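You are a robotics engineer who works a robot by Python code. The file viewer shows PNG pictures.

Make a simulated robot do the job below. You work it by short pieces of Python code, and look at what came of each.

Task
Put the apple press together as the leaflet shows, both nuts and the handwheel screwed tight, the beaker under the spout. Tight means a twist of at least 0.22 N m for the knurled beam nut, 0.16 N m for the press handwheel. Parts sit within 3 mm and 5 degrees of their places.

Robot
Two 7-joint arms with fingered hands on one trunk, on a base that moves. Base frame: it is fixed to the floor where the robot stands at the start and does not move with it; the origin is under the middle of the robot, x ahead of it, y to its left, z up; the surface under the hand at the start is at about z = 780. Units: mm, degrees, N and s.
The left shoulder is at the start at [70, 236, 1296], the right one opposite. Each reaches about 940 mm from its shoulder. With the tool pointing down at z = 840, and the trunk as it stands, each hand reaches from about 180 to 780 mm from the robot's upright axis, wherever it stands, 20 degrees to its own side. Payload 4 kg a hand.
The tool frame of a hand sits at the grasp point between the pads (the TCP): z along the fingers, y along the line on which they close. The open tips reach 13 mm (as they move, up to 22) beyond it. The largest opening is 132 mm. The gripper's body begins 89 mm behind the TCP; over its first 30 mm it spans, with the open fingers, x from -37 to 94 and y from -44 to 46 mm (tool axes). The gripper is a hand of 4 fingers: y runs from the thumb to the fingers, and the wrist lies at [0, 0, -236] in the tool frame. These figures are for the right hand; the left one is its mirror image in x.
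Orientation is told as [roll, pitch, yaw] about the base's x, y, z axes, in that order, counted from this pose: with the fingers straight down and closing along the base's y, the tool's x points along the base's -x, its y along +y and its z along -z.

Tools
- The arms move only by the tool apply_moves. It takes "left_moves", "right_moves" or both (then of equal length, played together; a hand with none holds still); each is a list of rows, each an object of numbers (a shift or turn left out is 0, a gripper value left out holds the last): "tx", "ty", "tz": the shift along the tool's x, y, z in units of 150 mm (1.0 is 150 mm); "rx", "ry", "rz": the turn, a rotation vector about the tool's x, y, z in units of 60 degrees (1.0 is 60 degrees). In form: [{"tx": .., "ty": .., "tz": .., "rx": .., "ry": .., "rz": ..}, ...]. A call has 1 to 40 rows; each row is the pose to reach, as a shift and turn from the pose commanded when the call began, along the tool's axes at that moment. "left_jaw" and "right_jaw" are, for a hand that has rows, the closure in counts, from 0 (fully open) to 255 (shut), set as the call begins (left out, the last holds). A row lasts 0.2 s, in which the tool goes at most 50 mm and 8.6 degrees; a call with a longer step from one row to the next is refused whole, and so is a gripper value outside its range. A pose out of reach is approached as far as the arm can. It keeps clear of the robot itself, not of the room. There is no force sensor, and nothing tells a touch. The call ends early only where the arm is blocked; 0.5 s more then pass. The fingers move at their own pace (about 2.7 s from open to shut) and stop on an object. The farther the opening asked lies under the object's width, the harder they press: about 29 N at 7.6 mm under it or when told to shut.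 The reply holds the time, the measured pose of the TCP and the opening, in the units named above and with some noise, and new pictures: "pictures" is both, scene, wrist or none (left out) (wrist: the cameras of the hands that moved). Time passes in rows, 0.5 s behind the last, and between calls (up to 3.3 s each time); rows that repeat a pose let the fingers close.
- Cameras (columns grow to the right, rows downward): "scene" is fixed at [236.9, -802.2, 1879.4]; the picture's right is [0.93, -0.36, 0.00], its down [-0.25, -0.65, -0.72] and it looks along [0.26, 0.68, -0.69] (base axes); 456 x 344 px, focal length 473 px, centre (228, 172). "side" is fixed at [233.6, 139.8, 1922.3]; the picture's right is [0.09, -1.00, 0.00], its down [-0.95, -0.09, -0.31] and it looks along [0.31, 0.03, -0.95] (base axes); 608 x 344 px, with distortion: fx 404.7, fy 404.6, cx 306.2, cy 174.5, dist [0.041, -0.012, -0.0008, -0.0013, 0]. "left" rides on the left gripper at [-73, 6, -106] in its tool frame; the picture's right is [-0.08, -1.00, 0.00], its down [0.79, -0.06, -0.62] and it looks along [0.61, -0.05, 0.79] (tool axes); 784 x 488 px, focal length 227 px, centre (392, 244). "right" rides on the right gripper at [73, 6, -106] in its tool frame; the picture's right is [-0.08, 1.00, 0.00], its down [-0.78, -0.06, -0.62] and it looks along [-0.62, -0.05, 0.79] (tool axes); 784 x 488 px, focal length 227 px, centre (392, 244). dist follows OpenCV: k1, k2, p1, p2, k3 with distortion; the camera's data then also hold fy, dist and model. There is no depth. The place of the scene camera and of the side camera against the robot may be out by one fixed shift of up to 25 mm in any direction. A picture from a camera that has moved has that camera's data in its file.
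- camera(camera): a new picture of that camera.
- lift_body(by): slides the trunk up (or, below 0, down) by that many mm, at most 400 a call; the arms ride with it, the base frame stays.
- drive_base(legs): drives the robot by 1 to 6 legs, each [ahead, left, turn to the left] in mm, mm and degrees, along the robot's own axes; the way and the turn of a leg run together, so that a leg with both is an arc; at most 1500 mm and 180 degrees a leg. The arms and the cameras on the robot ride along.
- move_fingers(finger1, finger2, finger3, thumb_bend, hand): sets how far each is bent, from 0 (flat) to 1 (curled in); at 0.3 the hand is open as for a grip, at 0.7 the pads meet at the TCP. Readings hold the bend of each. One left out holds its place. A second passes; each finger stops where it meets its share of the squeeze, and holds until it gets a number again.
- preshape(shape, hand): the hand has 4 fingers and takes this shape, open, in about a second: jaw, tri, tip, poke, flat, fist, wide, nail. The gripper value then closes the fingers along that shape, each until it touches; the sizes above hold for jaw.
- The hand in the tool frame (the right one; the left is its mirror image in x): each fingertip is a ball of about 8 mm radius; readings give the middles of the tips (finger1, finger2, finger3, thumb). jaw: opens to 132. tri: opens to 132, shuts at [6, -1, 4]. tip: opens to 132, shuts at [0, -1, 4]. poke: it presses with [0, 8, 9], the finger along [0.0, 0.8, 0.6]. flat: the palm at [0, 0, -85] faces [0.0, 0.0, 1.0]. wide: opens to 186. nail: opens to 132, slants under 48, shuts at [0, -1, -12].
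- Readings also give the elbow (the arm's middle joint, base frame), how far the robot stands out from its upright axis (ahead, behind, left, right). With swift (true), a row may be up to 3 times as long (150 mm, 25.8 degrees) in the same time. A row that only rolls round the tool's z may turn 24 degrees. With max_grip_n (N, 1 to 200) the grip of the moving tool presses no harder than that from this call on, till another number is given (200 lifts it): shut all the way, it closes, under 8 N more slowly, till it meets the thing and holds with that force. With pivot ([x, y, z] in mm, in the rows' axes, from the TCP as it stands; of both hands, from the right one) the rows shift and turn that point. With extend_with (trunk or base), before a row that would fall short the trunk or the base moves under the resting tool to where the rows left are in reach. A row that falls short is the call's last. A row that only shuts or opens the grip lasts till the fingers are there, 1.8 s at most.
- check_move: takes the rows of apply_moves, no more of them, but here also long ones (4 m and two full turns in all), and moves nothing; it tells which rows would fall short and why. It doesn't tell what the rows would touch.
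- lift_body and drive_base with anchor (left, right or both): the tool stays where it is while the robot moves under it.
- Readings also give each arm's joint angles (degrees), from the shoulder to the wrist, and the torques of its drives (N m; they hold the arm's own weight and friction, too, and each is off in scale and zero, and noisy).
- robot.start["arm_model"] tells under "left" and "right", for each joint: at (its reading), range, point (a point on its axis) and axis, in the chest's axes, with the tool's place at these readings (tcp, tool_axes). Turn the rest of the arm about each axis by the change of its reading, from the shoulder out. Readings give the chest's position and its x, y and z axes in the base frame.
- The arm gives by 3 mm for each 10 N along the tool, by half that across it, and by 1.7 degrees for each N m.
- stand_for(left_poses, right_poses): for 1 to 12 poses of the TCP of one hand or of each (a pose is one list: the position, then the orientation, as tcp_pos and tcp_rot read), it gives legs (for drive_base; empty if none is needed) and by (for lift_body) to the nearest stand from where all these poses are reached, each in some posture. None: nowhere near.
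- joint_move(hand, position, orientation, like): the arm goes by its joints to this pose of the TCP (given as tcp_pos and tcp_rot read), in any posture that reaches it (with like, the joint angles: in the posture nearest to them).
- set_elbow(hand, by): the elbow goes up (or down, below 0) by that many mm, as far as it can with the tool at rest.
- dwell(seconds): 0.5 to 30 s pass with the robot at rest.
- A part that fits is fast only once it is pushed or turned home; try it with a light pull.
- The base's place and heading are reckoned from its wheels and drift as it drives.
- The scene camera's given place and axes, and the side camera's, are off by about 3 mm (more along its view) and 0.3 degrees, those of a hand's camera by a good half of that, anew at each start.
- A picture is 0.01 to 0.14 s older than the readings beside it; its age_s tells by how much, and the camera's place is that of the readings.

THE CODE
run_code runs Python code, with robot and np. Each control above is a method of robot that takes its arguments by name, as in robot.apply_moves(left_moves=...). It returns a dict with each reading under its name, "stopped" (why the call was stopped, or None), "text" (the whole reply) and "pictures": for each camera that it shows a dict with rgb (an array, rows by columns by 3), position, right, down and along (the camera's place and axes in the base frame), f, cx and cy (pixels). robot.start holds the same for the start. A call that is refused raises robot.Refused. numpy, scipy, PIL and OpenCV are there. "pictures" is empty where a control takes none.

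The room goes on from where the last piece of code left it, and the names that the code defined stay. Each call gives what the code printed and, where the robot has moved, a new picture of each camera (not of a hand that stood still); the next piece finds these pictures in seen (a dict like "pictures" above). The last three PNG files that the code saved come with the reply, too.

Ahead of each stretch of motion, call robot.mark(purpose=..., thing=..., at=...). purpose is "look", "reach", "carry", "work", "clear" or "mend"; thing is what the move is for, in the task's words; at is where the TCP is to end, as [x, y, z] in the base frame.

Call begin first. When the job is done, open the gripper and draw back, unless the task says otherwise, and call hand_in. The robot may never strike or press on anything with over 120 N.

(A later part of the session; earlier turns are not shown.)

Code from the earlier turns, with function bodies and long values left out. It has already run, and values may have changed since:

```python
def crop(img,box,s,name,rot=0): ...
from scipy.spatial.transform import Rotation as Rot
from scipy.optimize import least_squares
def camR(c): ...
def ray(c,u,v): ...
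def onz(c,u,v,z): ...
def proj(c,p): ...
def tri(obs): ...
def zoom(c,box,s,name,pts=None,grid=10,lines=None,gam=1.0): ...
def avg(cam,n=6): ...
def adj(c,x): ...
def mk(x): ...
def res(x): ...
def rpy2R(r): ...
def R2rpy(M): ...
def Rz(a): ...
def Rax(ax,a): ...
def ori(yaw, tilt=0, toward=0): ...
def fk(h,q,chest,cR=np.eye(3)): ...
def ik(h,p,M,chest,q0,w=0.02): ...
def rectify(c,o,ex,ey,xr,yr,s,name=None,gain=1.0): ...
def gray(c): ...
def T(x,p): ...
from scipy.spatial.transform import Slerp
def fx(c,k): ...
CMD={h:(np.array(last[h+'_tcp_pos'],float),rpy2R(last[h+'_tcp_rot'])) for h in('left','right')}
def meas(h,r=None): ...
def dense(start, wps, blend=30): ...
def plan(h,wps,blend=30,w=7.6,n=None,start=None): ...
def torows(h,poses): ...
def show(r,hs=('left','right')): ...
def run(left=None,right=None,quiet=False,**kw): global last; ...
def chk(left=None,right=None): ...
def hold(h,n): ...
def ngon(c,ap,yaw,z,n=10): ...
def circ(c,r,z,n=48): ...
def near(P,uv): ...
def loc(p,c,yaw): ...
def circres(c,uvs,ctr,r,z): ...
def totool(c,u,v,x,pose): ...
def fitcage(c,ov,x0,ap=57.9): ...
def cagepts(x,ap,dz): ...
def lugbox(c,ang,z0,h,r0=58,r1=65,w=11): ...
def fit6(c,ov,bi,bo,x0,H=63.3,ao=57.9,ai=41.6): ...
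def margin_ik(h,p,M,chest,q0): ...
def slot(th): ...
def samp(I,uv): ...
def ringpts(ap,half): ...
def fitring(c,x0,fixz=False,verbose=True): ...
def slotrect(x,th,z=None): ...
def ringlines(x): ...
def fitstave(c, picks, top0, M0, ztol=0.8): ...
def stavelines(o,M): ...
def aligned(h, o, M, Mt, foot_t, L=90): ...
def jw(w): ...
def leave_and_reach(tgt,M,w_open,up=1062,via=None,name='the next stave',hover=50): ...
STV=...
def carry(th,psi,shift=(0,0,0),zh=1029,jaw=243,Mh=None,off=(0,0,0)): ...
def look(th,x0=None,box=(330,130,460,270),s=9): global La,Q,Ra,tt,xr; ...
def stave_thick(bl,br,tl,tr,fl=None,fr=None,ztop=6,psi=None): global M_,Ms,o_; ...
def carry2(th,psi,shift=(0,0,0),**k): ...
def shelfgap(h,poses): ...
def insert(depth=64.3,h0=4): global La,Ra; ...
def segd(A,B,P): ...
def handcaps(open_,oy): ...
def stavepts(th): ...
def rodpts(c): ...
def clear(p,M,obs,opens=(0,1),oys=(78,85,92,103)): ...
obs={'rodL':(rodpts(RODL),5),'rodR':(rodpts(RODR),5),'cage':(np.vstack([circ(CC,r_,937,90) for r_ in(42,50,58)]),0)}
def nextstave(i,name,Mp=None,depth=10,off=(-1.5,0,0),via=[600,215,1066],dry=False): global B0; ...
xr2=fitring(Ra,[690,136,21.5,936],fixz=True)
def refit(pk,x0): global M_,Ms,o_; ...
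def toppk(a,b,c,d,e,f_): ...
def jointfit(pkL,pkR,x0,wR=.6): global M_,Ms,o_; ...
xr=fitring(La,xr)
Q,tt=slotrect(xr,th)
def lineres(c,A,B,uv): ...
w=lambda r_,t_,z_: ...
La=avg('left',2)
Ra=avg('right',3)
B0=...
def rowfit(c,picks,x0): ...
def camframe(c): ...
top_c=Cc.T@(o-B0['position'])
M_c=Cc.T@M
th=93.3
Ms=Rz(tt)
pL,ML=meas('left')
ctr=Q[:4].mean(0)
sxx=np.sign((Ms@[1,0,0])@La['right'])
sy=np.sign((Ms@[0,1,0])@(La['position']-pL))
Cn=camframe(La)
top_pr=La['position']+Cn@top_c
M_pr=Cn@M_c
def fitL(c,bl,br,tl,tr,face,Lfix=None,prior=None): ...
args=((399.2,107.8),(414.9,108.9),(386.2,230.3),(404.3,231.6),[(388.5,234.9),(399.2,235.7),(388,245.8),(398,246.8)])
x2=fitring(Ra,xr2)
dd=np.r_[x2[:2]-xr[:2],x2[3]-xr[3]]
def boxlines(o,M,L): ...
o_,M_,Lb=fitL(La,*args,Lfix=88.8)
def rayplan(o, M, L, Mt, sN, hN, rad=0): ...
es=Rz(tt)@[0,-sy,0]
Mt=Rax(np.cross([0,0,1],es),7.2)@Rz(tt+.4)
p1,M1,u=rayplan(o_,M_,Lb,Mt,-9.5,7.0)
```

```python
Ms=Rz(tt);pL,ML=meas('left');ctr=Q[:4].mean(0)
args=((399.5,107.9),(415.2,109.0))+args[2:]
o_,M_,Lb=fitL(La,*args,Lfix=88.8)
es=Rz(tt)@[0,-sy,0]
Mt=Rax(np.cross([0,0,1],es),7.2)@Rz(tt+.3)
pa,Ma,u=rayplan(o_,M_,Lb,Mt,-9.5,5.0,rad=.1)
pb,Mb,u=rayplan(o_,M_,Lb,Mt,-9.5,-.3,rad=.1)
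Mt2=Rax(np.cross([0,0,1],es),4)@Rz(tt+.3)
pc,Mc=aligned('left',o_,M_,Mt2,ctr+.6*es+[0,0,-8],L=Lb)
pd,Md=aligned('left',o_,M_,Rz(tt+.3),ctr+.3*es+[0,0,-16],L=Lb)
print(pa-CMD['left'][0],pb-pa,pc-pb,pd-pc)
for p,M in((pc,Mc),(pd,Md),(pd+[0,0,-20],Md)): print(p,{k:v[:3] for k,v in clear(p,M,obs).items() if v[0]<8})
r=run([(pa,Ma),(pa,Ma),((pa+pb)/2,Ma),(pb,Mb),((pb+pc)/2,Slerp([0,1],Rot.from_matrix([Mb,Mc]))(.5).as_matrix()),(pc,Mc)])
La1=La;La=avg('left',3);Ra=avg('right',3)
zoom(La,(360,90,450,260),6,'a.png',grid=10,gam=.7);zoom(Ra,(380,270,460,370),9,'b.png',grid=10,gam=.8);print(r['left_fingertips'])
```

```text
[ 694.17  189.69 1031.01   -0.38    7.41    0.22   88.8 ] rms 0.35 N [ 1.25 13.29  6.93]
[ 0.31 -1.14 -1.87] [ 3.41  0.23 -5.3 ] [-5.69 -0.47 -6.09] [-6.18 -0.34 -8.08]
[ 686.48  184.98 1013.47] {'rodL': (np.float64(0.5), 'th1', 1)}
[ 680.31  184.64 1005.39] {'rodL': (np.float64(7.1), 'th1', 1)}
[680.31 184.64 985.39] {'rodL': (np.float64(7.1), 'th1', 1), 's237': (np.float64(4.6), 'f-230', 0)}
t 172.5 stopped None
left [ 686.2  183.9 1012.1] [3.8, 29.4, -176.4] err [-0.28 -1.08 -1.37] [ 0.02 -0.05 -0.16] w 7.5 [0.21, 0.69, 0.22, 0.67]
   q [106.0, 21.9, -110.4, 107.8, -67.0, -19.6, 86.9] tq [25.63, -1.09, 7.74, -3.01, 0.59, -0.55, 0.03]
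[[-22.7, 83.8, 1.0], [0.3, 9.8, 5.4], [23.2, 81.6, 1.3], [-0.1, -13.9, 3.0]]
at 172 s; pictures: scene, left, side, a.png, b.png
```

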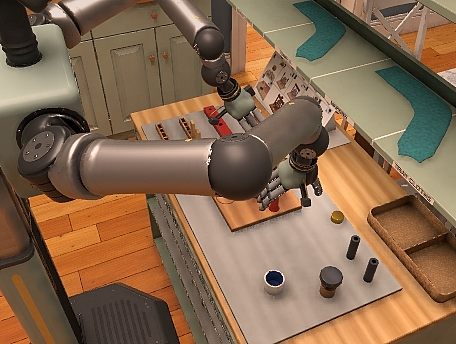

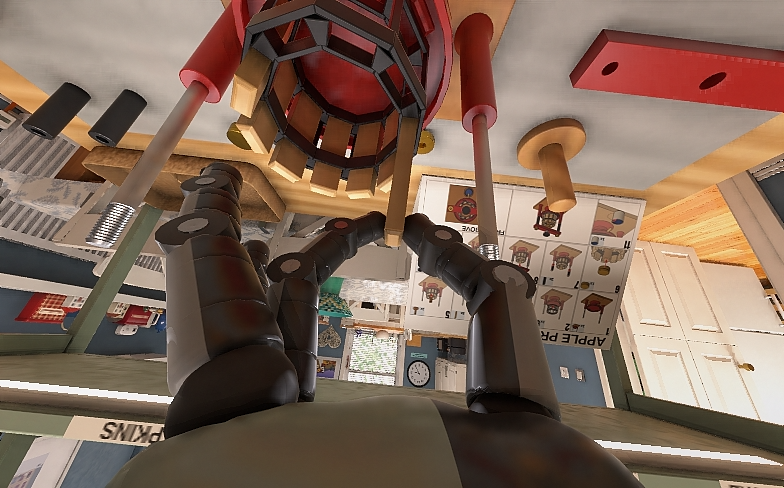

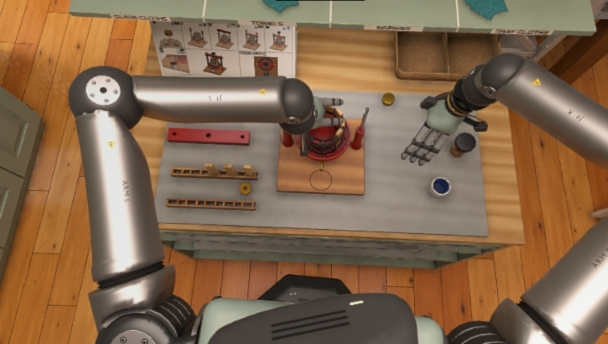

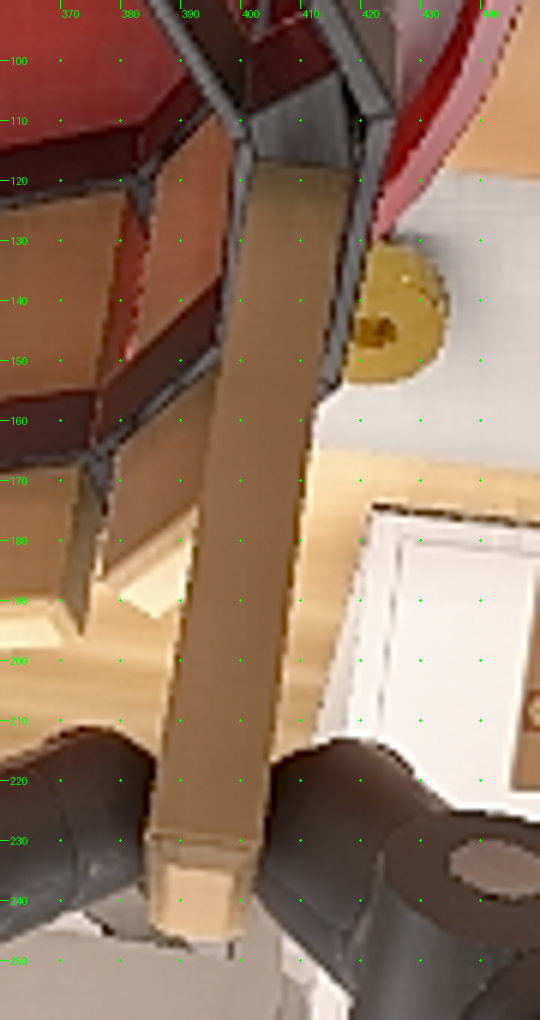

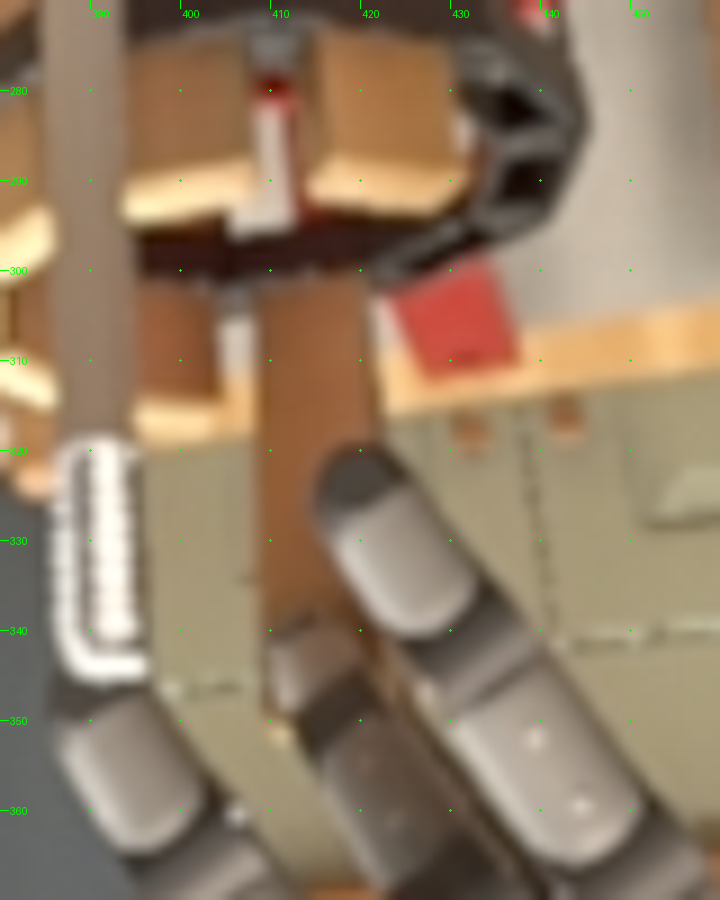

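```python
r=run(plan('left',[(pd,Md,10),(pd+[0,0,-20],Md,10)],blend=2))
Ra=avg('right',2);La=avg('left',2);zoom(La,(360,120,450,260),6,'a.png',grid=10,gam=.7)
robot.mark(purpose="clear",thing="seventh stave",at=CMD['left'][0].round().tolist())
r=run(hold('left',2),left_jaw=jw(25))
Ra=avg('right',3);La=avg('left',2);zoom(La,(300,100,470,260),6,'b.png',grid=10,gam=.7);zoom(Ra,(360,250,460,370),8,'c.png',grid=10,gam=.8)
obs['s93']=(stavepts(93),0)
for th_,psi in((129,39),(165,75),(201,111)):
    for zt in (962,968,975):
        M=rpy2R([2.2,0,psi]);p=np.r_[slot(th_)[:2],zt-10]-M@[0,0,4]
        print(th_,zt,{k:v[:3] for k,v in clear(p,M,obs).items() if v[0]<10})
    obs['s%d'%th_]=(stavepts(th_),0)
for k in('s129','s165','s201'): del obs[k]
```

```text
t 173.6 stopped None
left [679.2 185.2 985.8] [3.8, 33.2, -176.5] err [-1.11  0.56  0.41] [ 0.05  0.15 -0.26] w 7.5 [0.22, 0.69, 0.22, 0.67]
   q [103.0, 21.4, -112.8, 110.3, -65.3, -28.3, 89.0] tq [24.98, -1.39, 7.82, -2.15, 0.49, -0.6, 0.04]
t 175.4 stopped None
left [678.9 185.1 986. ] [3.8, 33.2, -176.6] err [-1.41  0.46  0.61] [ 0.05  0.15 -0.36] w 24.2 [0.02, 0.62, 0.02, 0.62]
   q [103.0, 21.5, -112.8, 110.4, -65.3, -28.2, 89.0] tq [24.79, -1.43, 8.36, -2.35, 0.31, -0.54, 0.16]
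129 962 {'cage': (np.float64(6.0), 'f20', 0)}
129 968 {}
129 975 {}
165 962 {'cage': (np.float64(6.0), 'f20', 0)}
165 968 {}
165 975 {}
201 962 {'cage': (np.float64(6.1), 'f20', 0)}
201 968 {}
201 975 {}
at 175 s; pictures: scene, left, side, a.png, b.png, c.png
```

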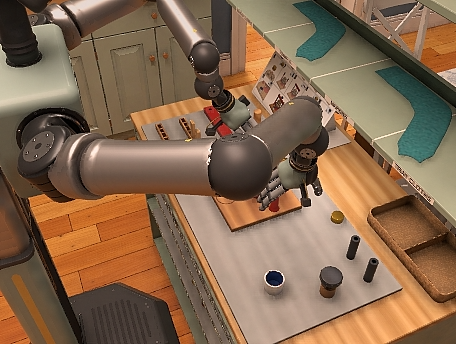

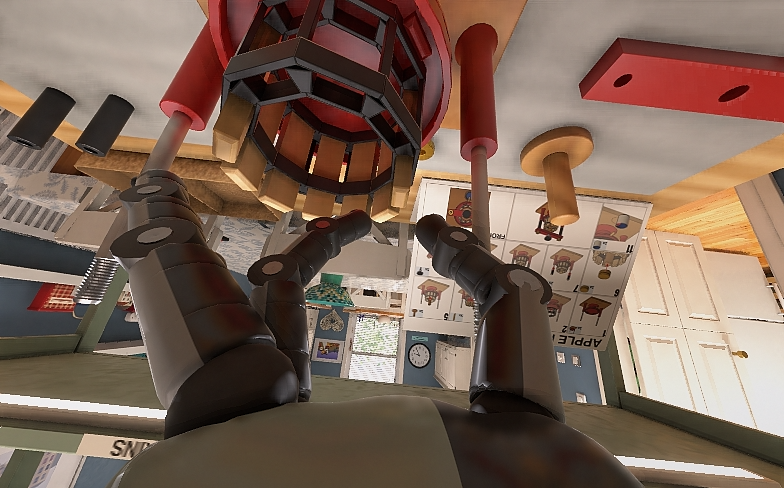

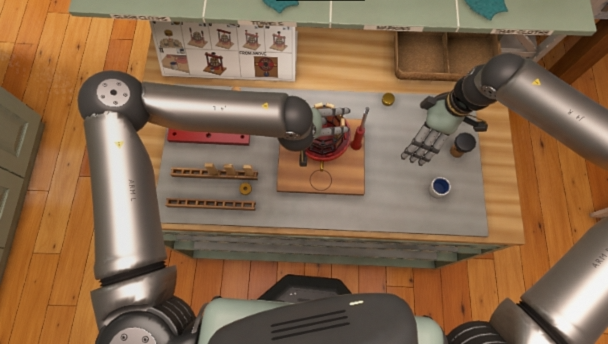

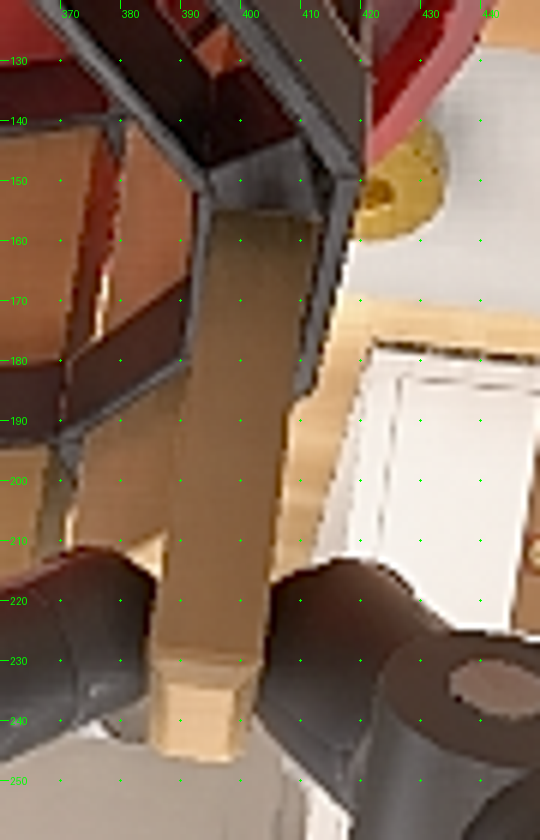

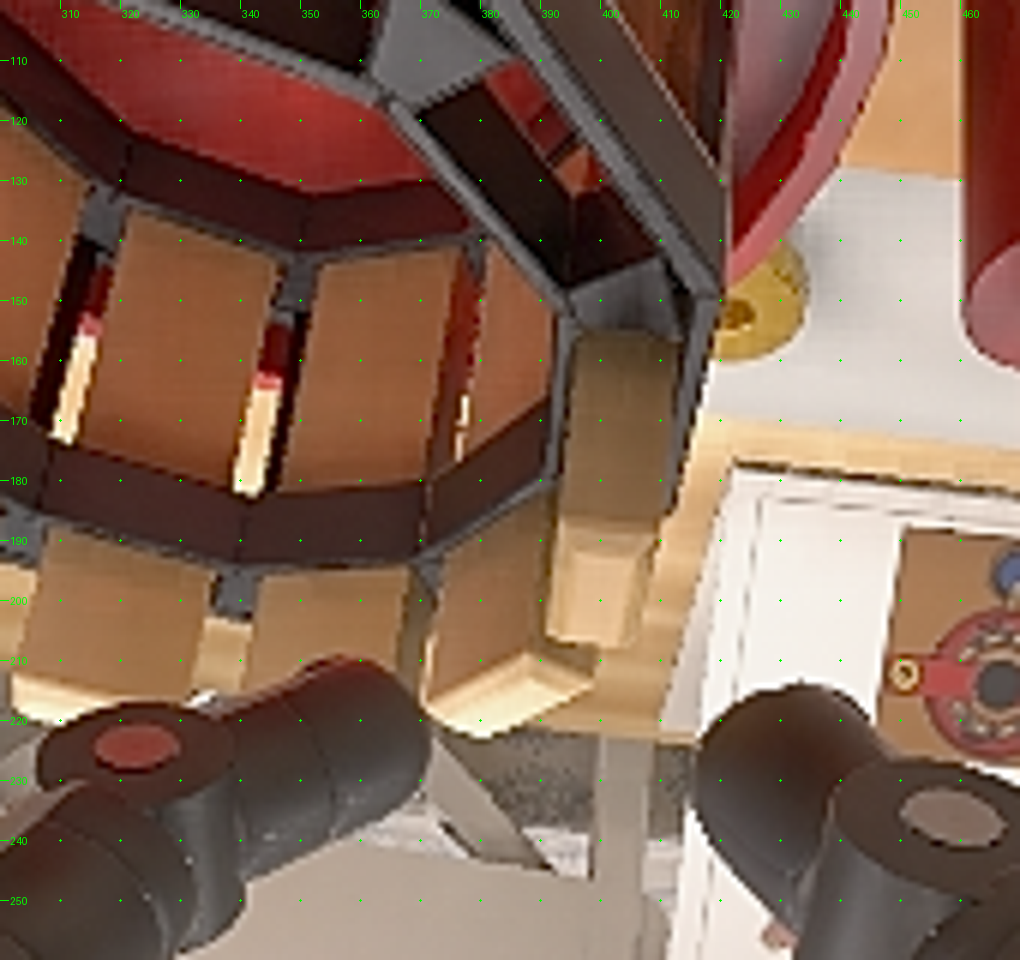

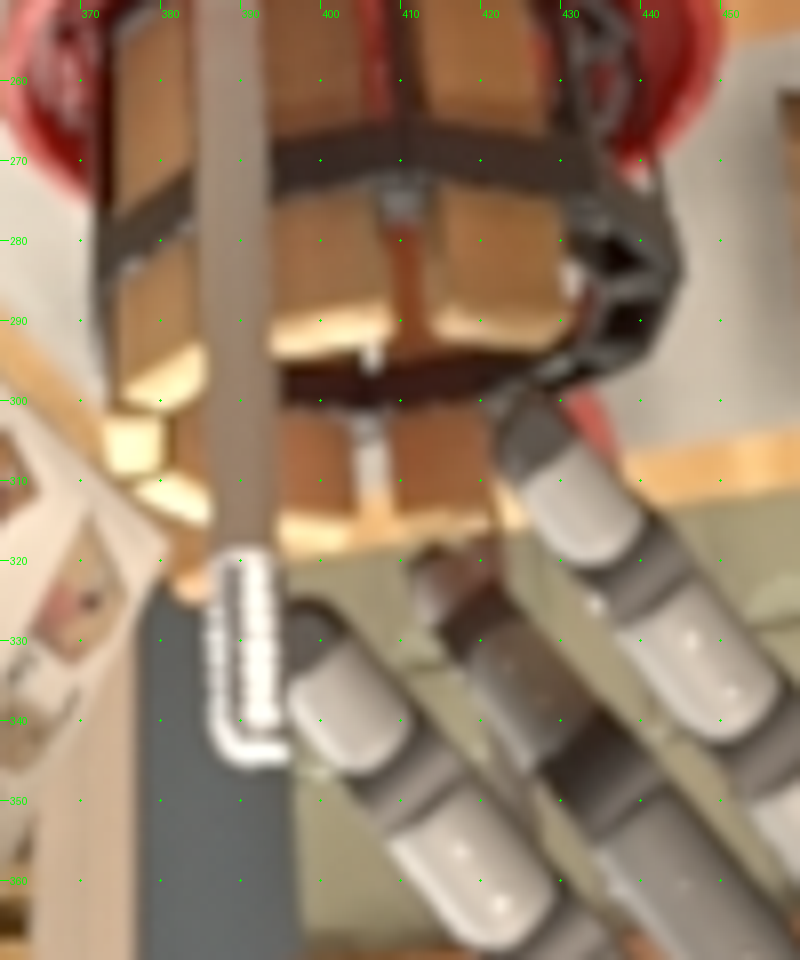

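```python
def tostave(i,name,first,off=(-2,0,0),depth=10):
    global B0
    Mp=ori(92.7);p0,M0=CMD['left'];t=np.r_[STV[i],883-depth]-Mp@[0,0,4]+off
    sl=Slerp([0,1],Rot.from_matrix([M0,Mp]))
    pl=plan('left',first+[([592,215,1050],sl(.5).as_matrix()),(t+[4,-8,110],Mp),(t+[0,0,45],Mp),(t,Mp,16)],blend=30)
    g=shelfgap('left',pl);c=robot.check_move(left_moves=torows('left',pl))['text']
    mins={}
    for p,M in pl:
        for k,v in clear(p,M,obs,opens=(1,),oys=(100,)).items(): mins[k]=min(mins.get(k,999),float(v[0]))
    print(len(pl),g,c[:60],mins)
    if g>8 and c.startswith('every') and min(mins.values())>3:
        robot.mark(purpose="reach",thing=name,at=t.round().tolist())
        r=run(pl,left_jaw=jw(25))
        B0=avg('left',3);zoom(B0,(330,130,460,330),6,'a.png',grid=10,gam=.7)
        zoom(avg('right',3),(350,230,470,350),7,'b.png',grid=10,gam=.7)
p0,M0=CMD['left']
tostave(2,'eighth stave',[(p0+[-18,-1,28],M0,18),(p0+[-45,-2,62],M0)])
```

```text
22 169.1 every row is in reach
left fingertips at the last pose, as n {'rodL': 12.5, 'rodR': 35.9, 'cage': 46.6, 's-87': 36.4, 's-51': 54.3, 's-15': 63.1, 's21': 49.9, 's57': 34.9, 's237': 28.0, 's93': 23.9}
t 180.9 stopped None
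left [568.2 437.7 877.3] [0.2, -0.2, 92.6] err [-0.1  0.3  0.3] [ 0.19  0.21 -0.1 ] w 24.3 [0.02, 0.62, 0.01, 0.62]
   q [98.5, 52.9, -122.0, 106.3, -64.4, -2.2, -35.8] tq [20.94, -2.46, 7.51, -0.72, -0.02, -0.04, 0.11]
at 181 s; pictures: scene, left, side, a.png, b.png
```

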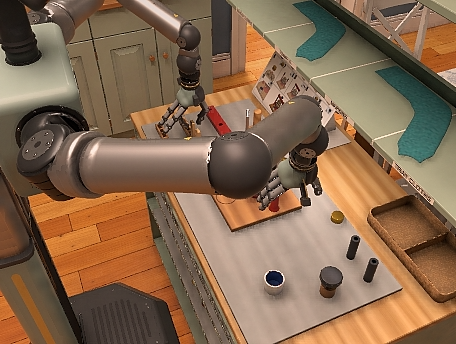

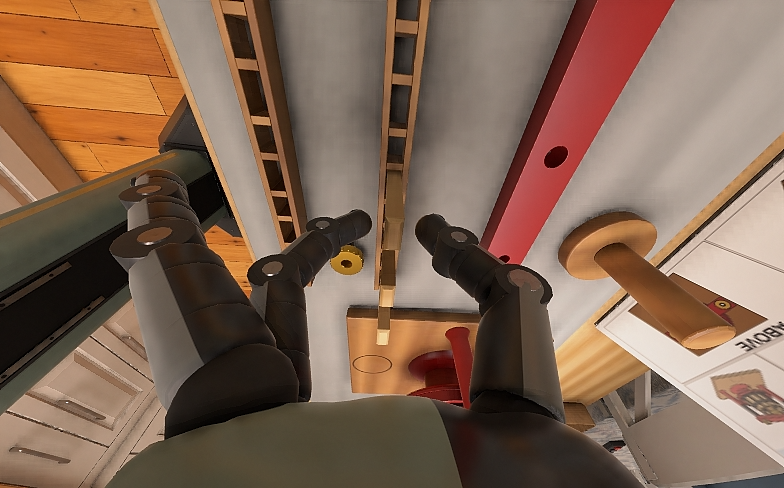

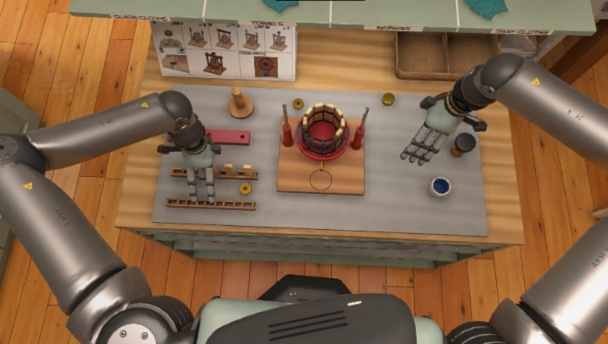

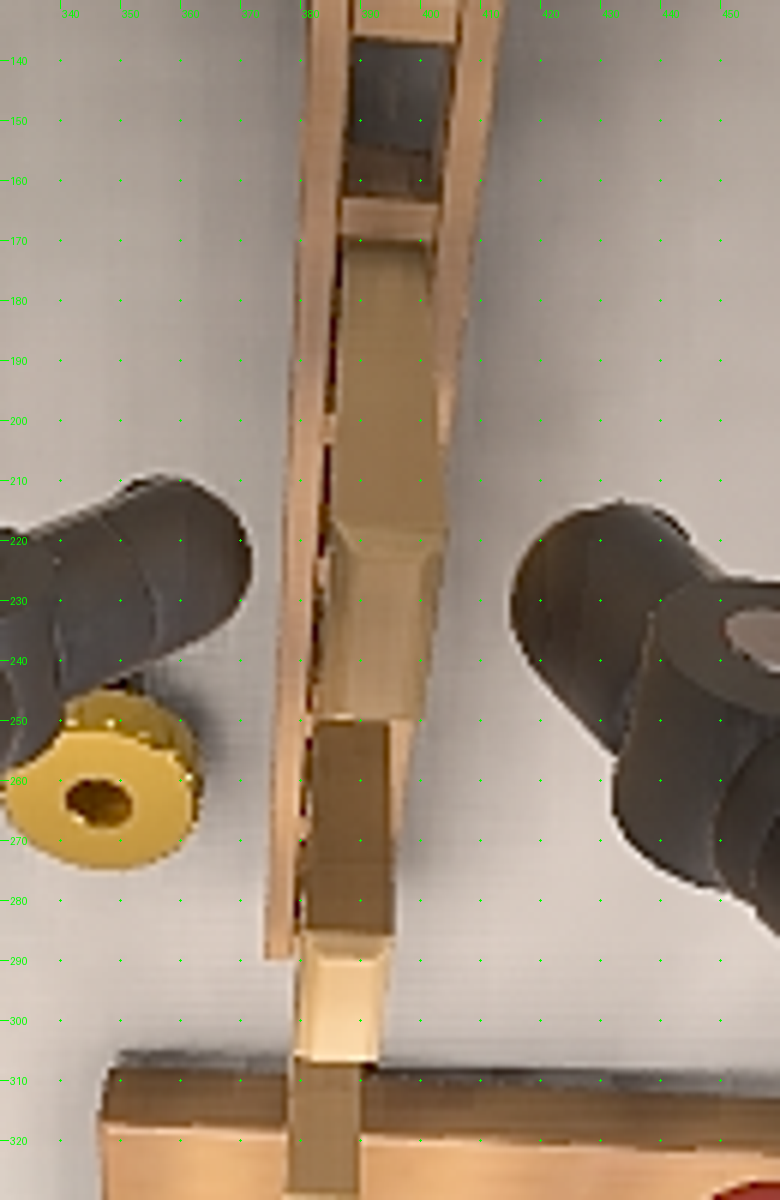

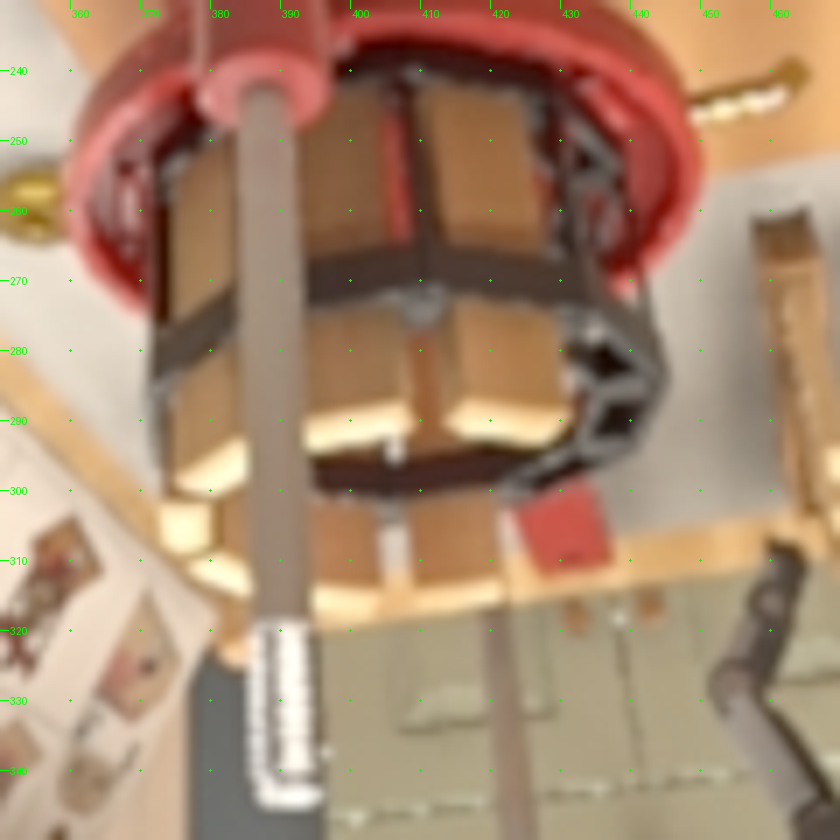

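```python
def carry3(th_,name,shift=(0,0,0),lean=5,zh=1033):
    global th,es
    th=th_;psi=th-90;er=Rz(th)@[1,0,0];es=-Rz(psi)@np.array([1.,0,0])
    Mh=Rax(np.cross([0,0,1],es),lean)@rpy2R([2.2,0,psi])
    foot=np.r_[688.8,138.0,0]+49.3*er-2.0*es
    e=foot+es*83.5*np.sin(np.radians(lean))+Rz(psi)@[-1.2,2.6,0]+[0,0,zh]
    p0,M0=CMD['left'];p0=p0+shift
    sl=Slerp([0,1],Rot.from_matrix([M0,Mh]))
    pl=plan('left',[(p0+[0,0,25],M0,14),(np.r_[p0[:2],1005],M0),([605,235,1070],sl(.7).as_matrix()),(np.r_[e[:2],1075],Mh),(e,Mh,16)],blend=30,start=(p0,M0))
    c=robot.check_move(left_moves=torows('left',pl))['text'];mins={}
    for p,M in pl:
        for k,v in clear(p,M,obs,opens=(0,)).items(): mins[k]=min(mins.get(k,999),float(v[0]))
    print(len(pl),shelfgap('left',pl),c[:30],e,min(mins.values()))
    if not c.startswith('every') or min(mins.values())<3: return
    r=run([(p0,M0)]*3,left_jaw=243,max_grip_n=15,quiet=True);print('grip',r['left_width'],r['left_fingertips'])
    if not 4<r['left_width']<13: return
    robot.mark(purpose="carry",thing=name+" into the cage",at=[round(foot[0]),round(foot[1]),958])
    r=run(pl);print(r['left_fingertips'])
    look(th,x0=xr,box=(365,145,425,265),s=9)
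carry3(129,'eighth stave')
```

```text
16 89.8 every row is in reach
left fin [ 651.1   174.26 1033.  ] 50.6
grip 8.1 [[-23.1, 86.4, -1.7], [0.5, 10.0, 5.4], [22.8, 85.7, -1.1], [0.4, -12.6, 2.1]]
t 187.0 stopped None
left [ 652.5  173.  1033.4] [2.0, -4.9, 39.0] err [ 1.4  -1.26  0.4 ] [-0.22 -0.05 -0.02] w 8.1 [0.26, 0.69, 0.26, 0.67]
   q [117.6, 7.1, -122.1, 89.0, -66.6, 24.2, -61.9] tq [27.78, 0.98, 6.44, -5.0, -0.15, -0.05, 0.12]
[[-22.8, 77.9, 3.6], [0.5, 10.0, 5.4], [23.2, 78.4, 2.8], [0.4, -12.6, 2.1]]
ring [689.38 136.64  20.86 938.15] score 37.0
slot [658.45 175.03 938.15] 128.85624546365068
at 187 s; pictures: scene, left, side, a.png, b.png
```

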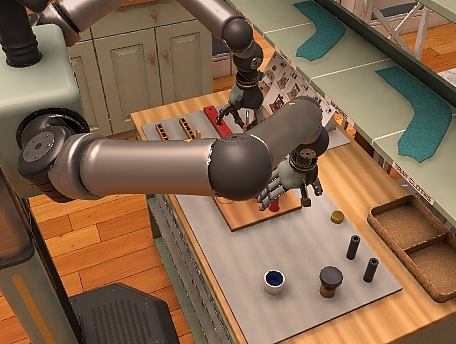

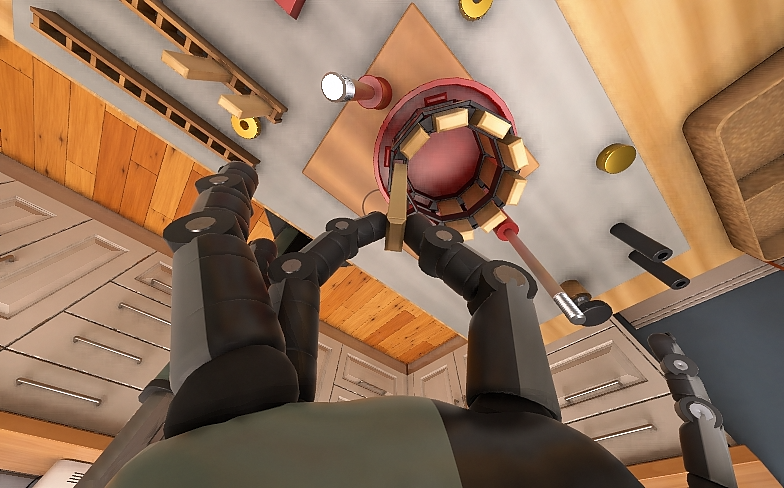

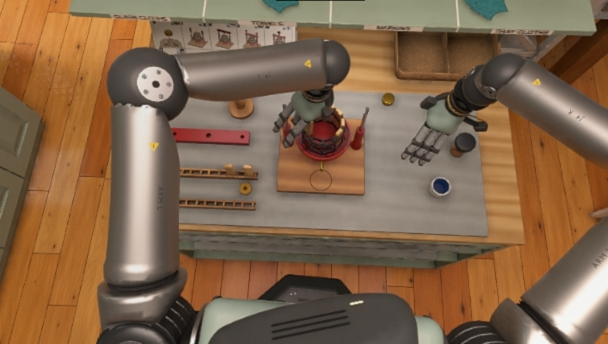

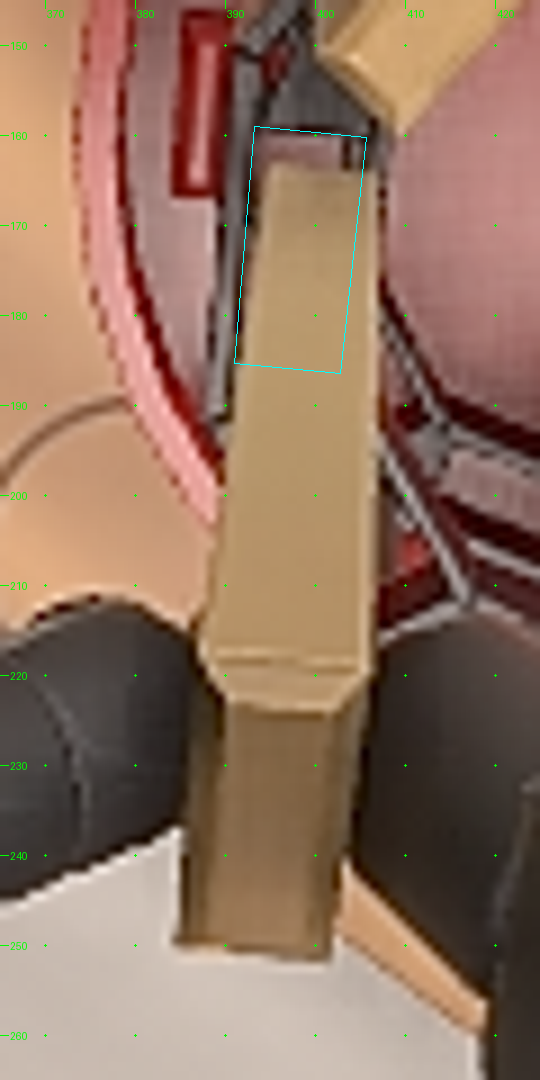

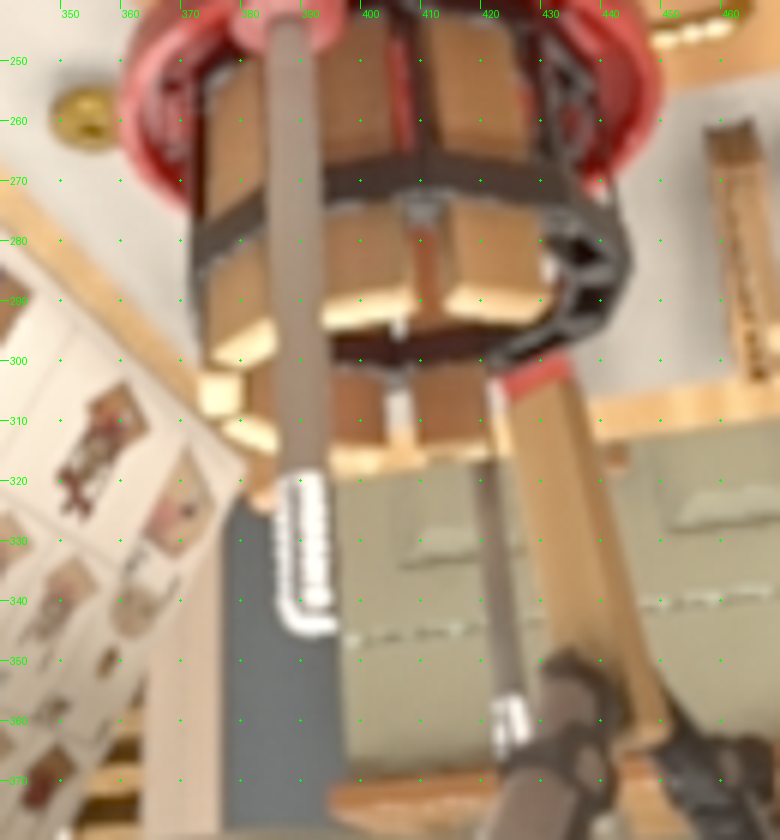

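```python
zoom(La,(380,145,420,185),20,'a.png',grid=5,gam=.7,lines=[Q])
zoom(La,(380,95,535,245),6.5,'b.png',grid=20,gam=.7,lines=ringlines(xr))
def setup():
    global Ms,pL,ML,ctr,sxx,sy,es
    Ms=Rz(tt);pL,ML=meas('left');ctr=Q[:4].mean(0)
    sxx=np.sign((Ms@[1,0,0])@La['right']);sy=np.sign((Ms@[0,1,0])@(La['position']-pL));es=Rz(tt)@[0,-sy,0]
def fitV(bl,br,tl,tr,fl,fr,L=88.8):
    setup()
    pk=[((-5*sxx,11*sy,-L),bl),((5*sxx,11*sy,-L),br),((-5*sxx,11*sy,-2),tl),((5*sxx,11*sy,-2),tr),((-5*sxx,-11*sy,-2),fl),((5*sxx,-11*sy,-2),fr)]
    def f(x):
        M=Rot.from_rotvec(np.radians(x[3:6])).as_matrix()@Ms
        return np.concatenate([(proj(La,M@np.array(p,float)+x[:3])[0]-uv)/.4 for p,uv in pk])
    s_=least_squares(f,np.r_[pL+[0,0,6],0,0,0]);x=s_.x;M=Rot.from_rotvec(np.radians(x[3:6])).as_matrix()@Ms
    print(x,'rot slot frame',Rz(-tt)@x[3:],'rms %.2f'%(np.sqrt(np.mean(s_.fun**2))*.4),'N',Rz(-tt)@(x[:3]+M@[0,11*sy,-L]-ctr),'top in tool',ML.T@(x[:3]-pL))
    return x[:3],M,L
o_,M_,Lb=fitV((394.2,163.2),(406.7,164.1),(387.3,217.8),(406.2,219.3),(384.4,250),(401.8,251.8))
```

```text
[ 653.26  171.82 1040.59    2.17   -4.24   -0.03] rot slot frame [-4.66  0.97 -0.03] rms 0.15 N [ -0.74 -12.12  14.84] top in tool [-0.46 -1.14 -7.22]
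at 187 s; pictures: a.png, b.png
```

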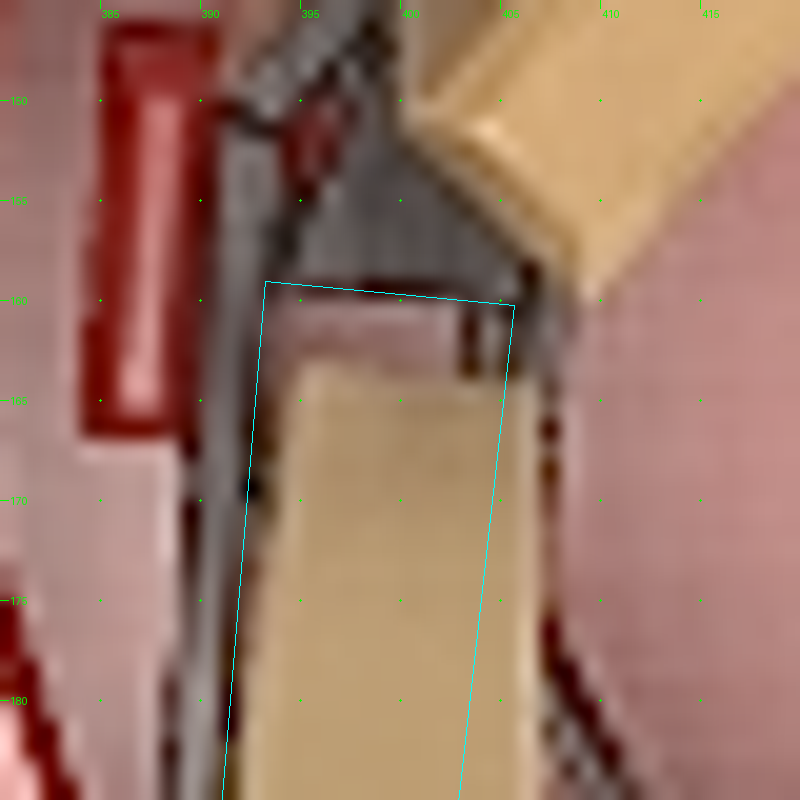

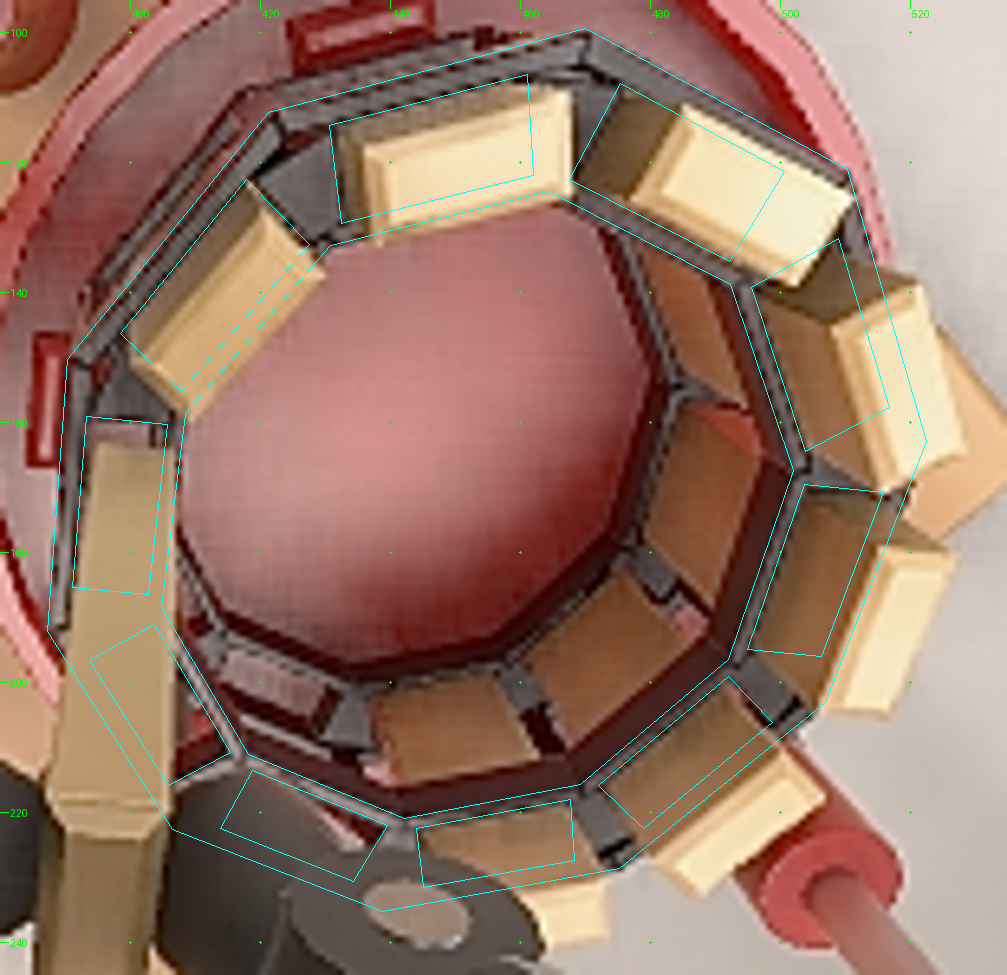

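```python
def approach(lean=4.7,sN=-10.4,hN=5.5):
    global Mt
    Mt=Rax(np.cross([0,0,1],es),lean)@Rz(tt)
    p1,M1,u=rayplan(o_,M_,Lb,Mt,sN,hN);print(p1-CMD['left'][0],Rz(-tt)@u)
    r=run(plan('left',[(p1,M1,7)])+[(p1,M1)])
    look(th,x0=xr,box=(380,145,420,185),s=20)
approach()
```

```text
[-0.01 -0.74 -9.32] [-0.01  0.23 -0.97]
t 187.7 stopped None
left [ 651.1  174.2 1023.6] [3.3, -4.8, 39.0] err [ 0.    0.68 -0.08] [-0.05  0.27  0.03] w 8.1 [0.26, 0.69, 0.26, 0.67]
   q [116.5, 5.9, -122.8, 87.5, -66.9, 24.7, -62.4] tq [28.26, 0.78, 6.37, -5.21, -0.15, -0.07, 0.2]
ring [689.67 136.82  20.99 937.22] score 36.6
slot [658.65 175.14 937.22] 128.98678217049405
at 188 s; pictures: scene, left, side, a.png, b.png
```

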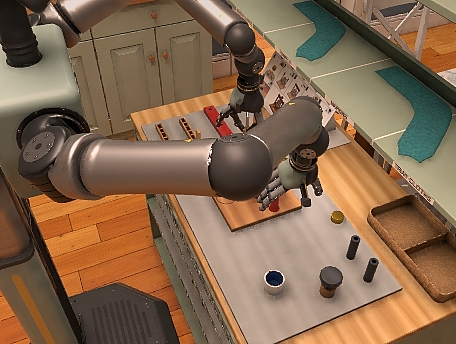

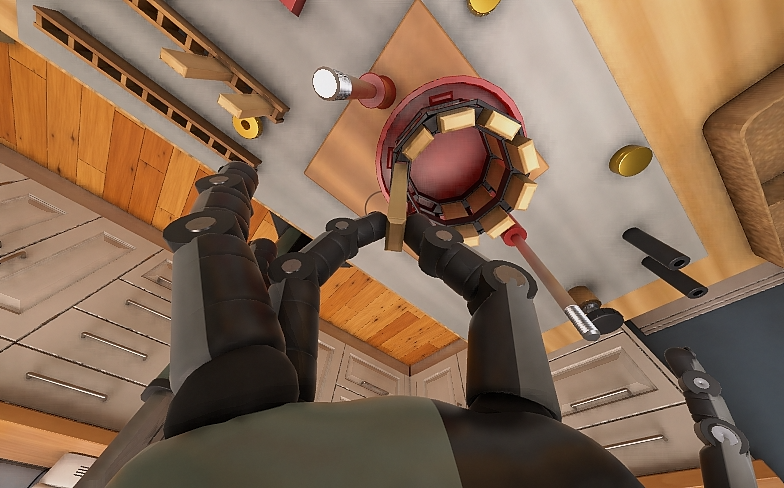

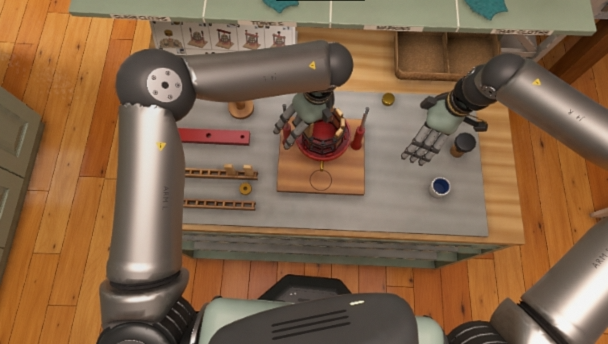

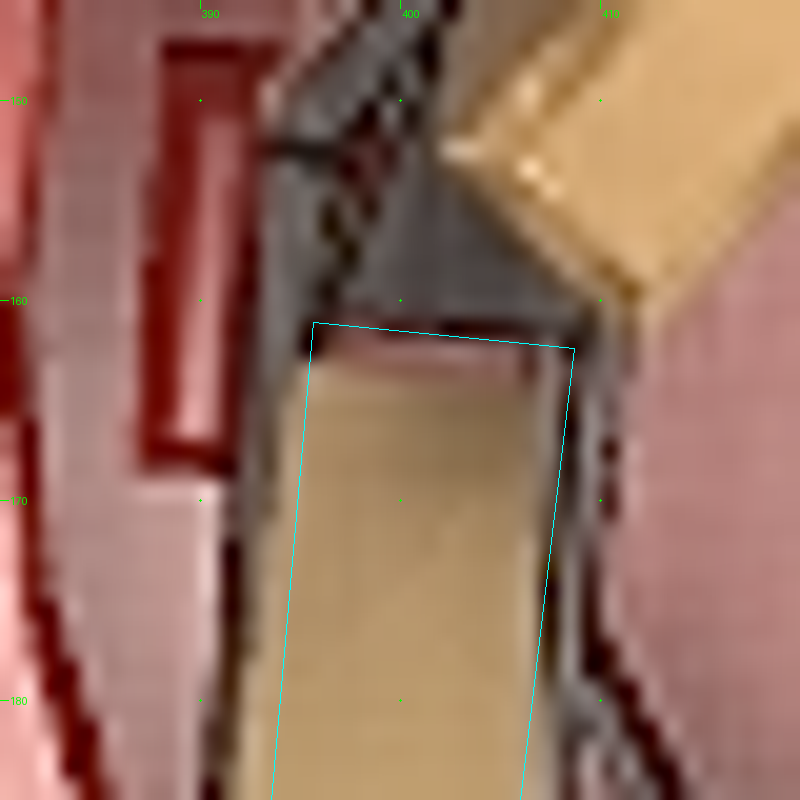

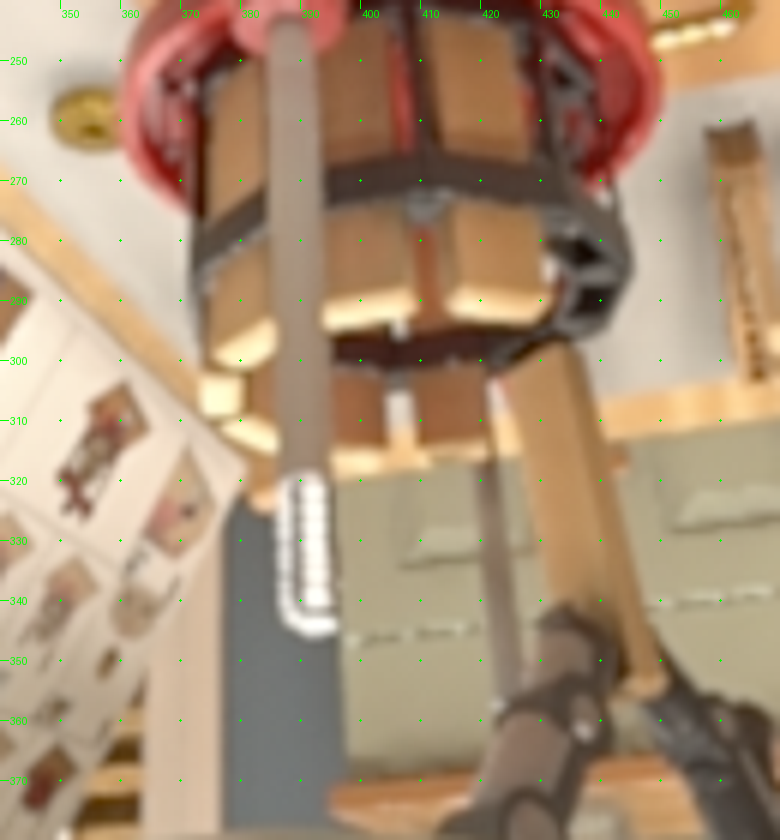

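```python
def enter(lean=4.7,sN=-10.4,rad=0,deep=63.5):
    global La,Ra,pfin
    Mt=Rax(np.cross([0,0,1],es),lean)@Rz(tt)
    D=Mt@M_.T
    Mt=M_   # keep the present attitude for the entry
    pa,Ma,u=rayplan(o_,M_,Lb,Mt,sN,4.0,rad=rad)
    pb,Mb,u=rayplan(o_,M_,Lb,Mt,sN,-1.0,rad=rad)
    Mt2=Rax(np.cross([0,0,1],es),lean*.55)@Rz(tt)
    pc,Mc=aligned('left',o_,M_,Mt2,ctr+.2*es+Rz(tt)@[rad,0,-8],L=Lb)
    pd,Md=aligned('left',o_,M_,Rz(tt),ctr+Rz(tt)@[rad,0,-18],L=Lb)
    print(pa-CMD['left'][0],pb-pa,pc-pb,pd-pc)
    r=run([(pa,Ma),(pa,Ma),((pa+pb)/2,Ma),(pb,Mb),((pb+pc)/2,Slerp([0,1],Rot.from_matrix([Mb,Mc]))(.5).as_matrix()),(pc,Mc)])
    pfin=(pd,Md,deep-18)
    La=avg('left',3);Ra=avg('right',3)
    zoom(La,(365,145,425,265),8,'a.png',grid=10,gam=.7);zoom(Ra,(380,270,470,380),8,'b.png',grid=10,gam=.8);print(r['left_fingertips'])
o_,M_,Lb=fitV((394.3,163.2),(406.8,164.1),(387.3,217.8),(406.2,219.3),(384.4,250),(401.8,251.8))
enter()
```

```text
[ 652.86  171.47 1029.65    3.18   -3.41   -0.23] rot slot frame [-4.65 -0.33 -0.23] rms 0.15 N [  1.24 -11.36   4.81] top in tool [-0.16 -2.88 -6.23]
[ 0.77 -0.95 -0.81] [-0.92 -0.77 -5.  ] [ 2.51  2.57 -5.93] [ 3.06  2.47 -9.91]
t 189.3 stopped None
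left [ 652.8  173.8 1011.9] [2.8, -2.8, 38.9] err [-0.66 -0.57 -0.04] [-0.14  0.11 -0.33] w 8.1 [0.26, 0.69, 0.26, 0.67]
   q [114.8, 6.6, -123.1, 86.4, -65.6, 25.0, -63.6] tq [27.96, 0.72, 5.57, -3.96, -0.04, -0.08, 0.07]
[[-22.8, 77.9, 3.6], [0.5, 10.0, 5.4], [23.2, 78.4, 2.8], [0.4, -12.6, 2.1]]
at 189 s; pictures: scene, left, side, a.png, b.png
```

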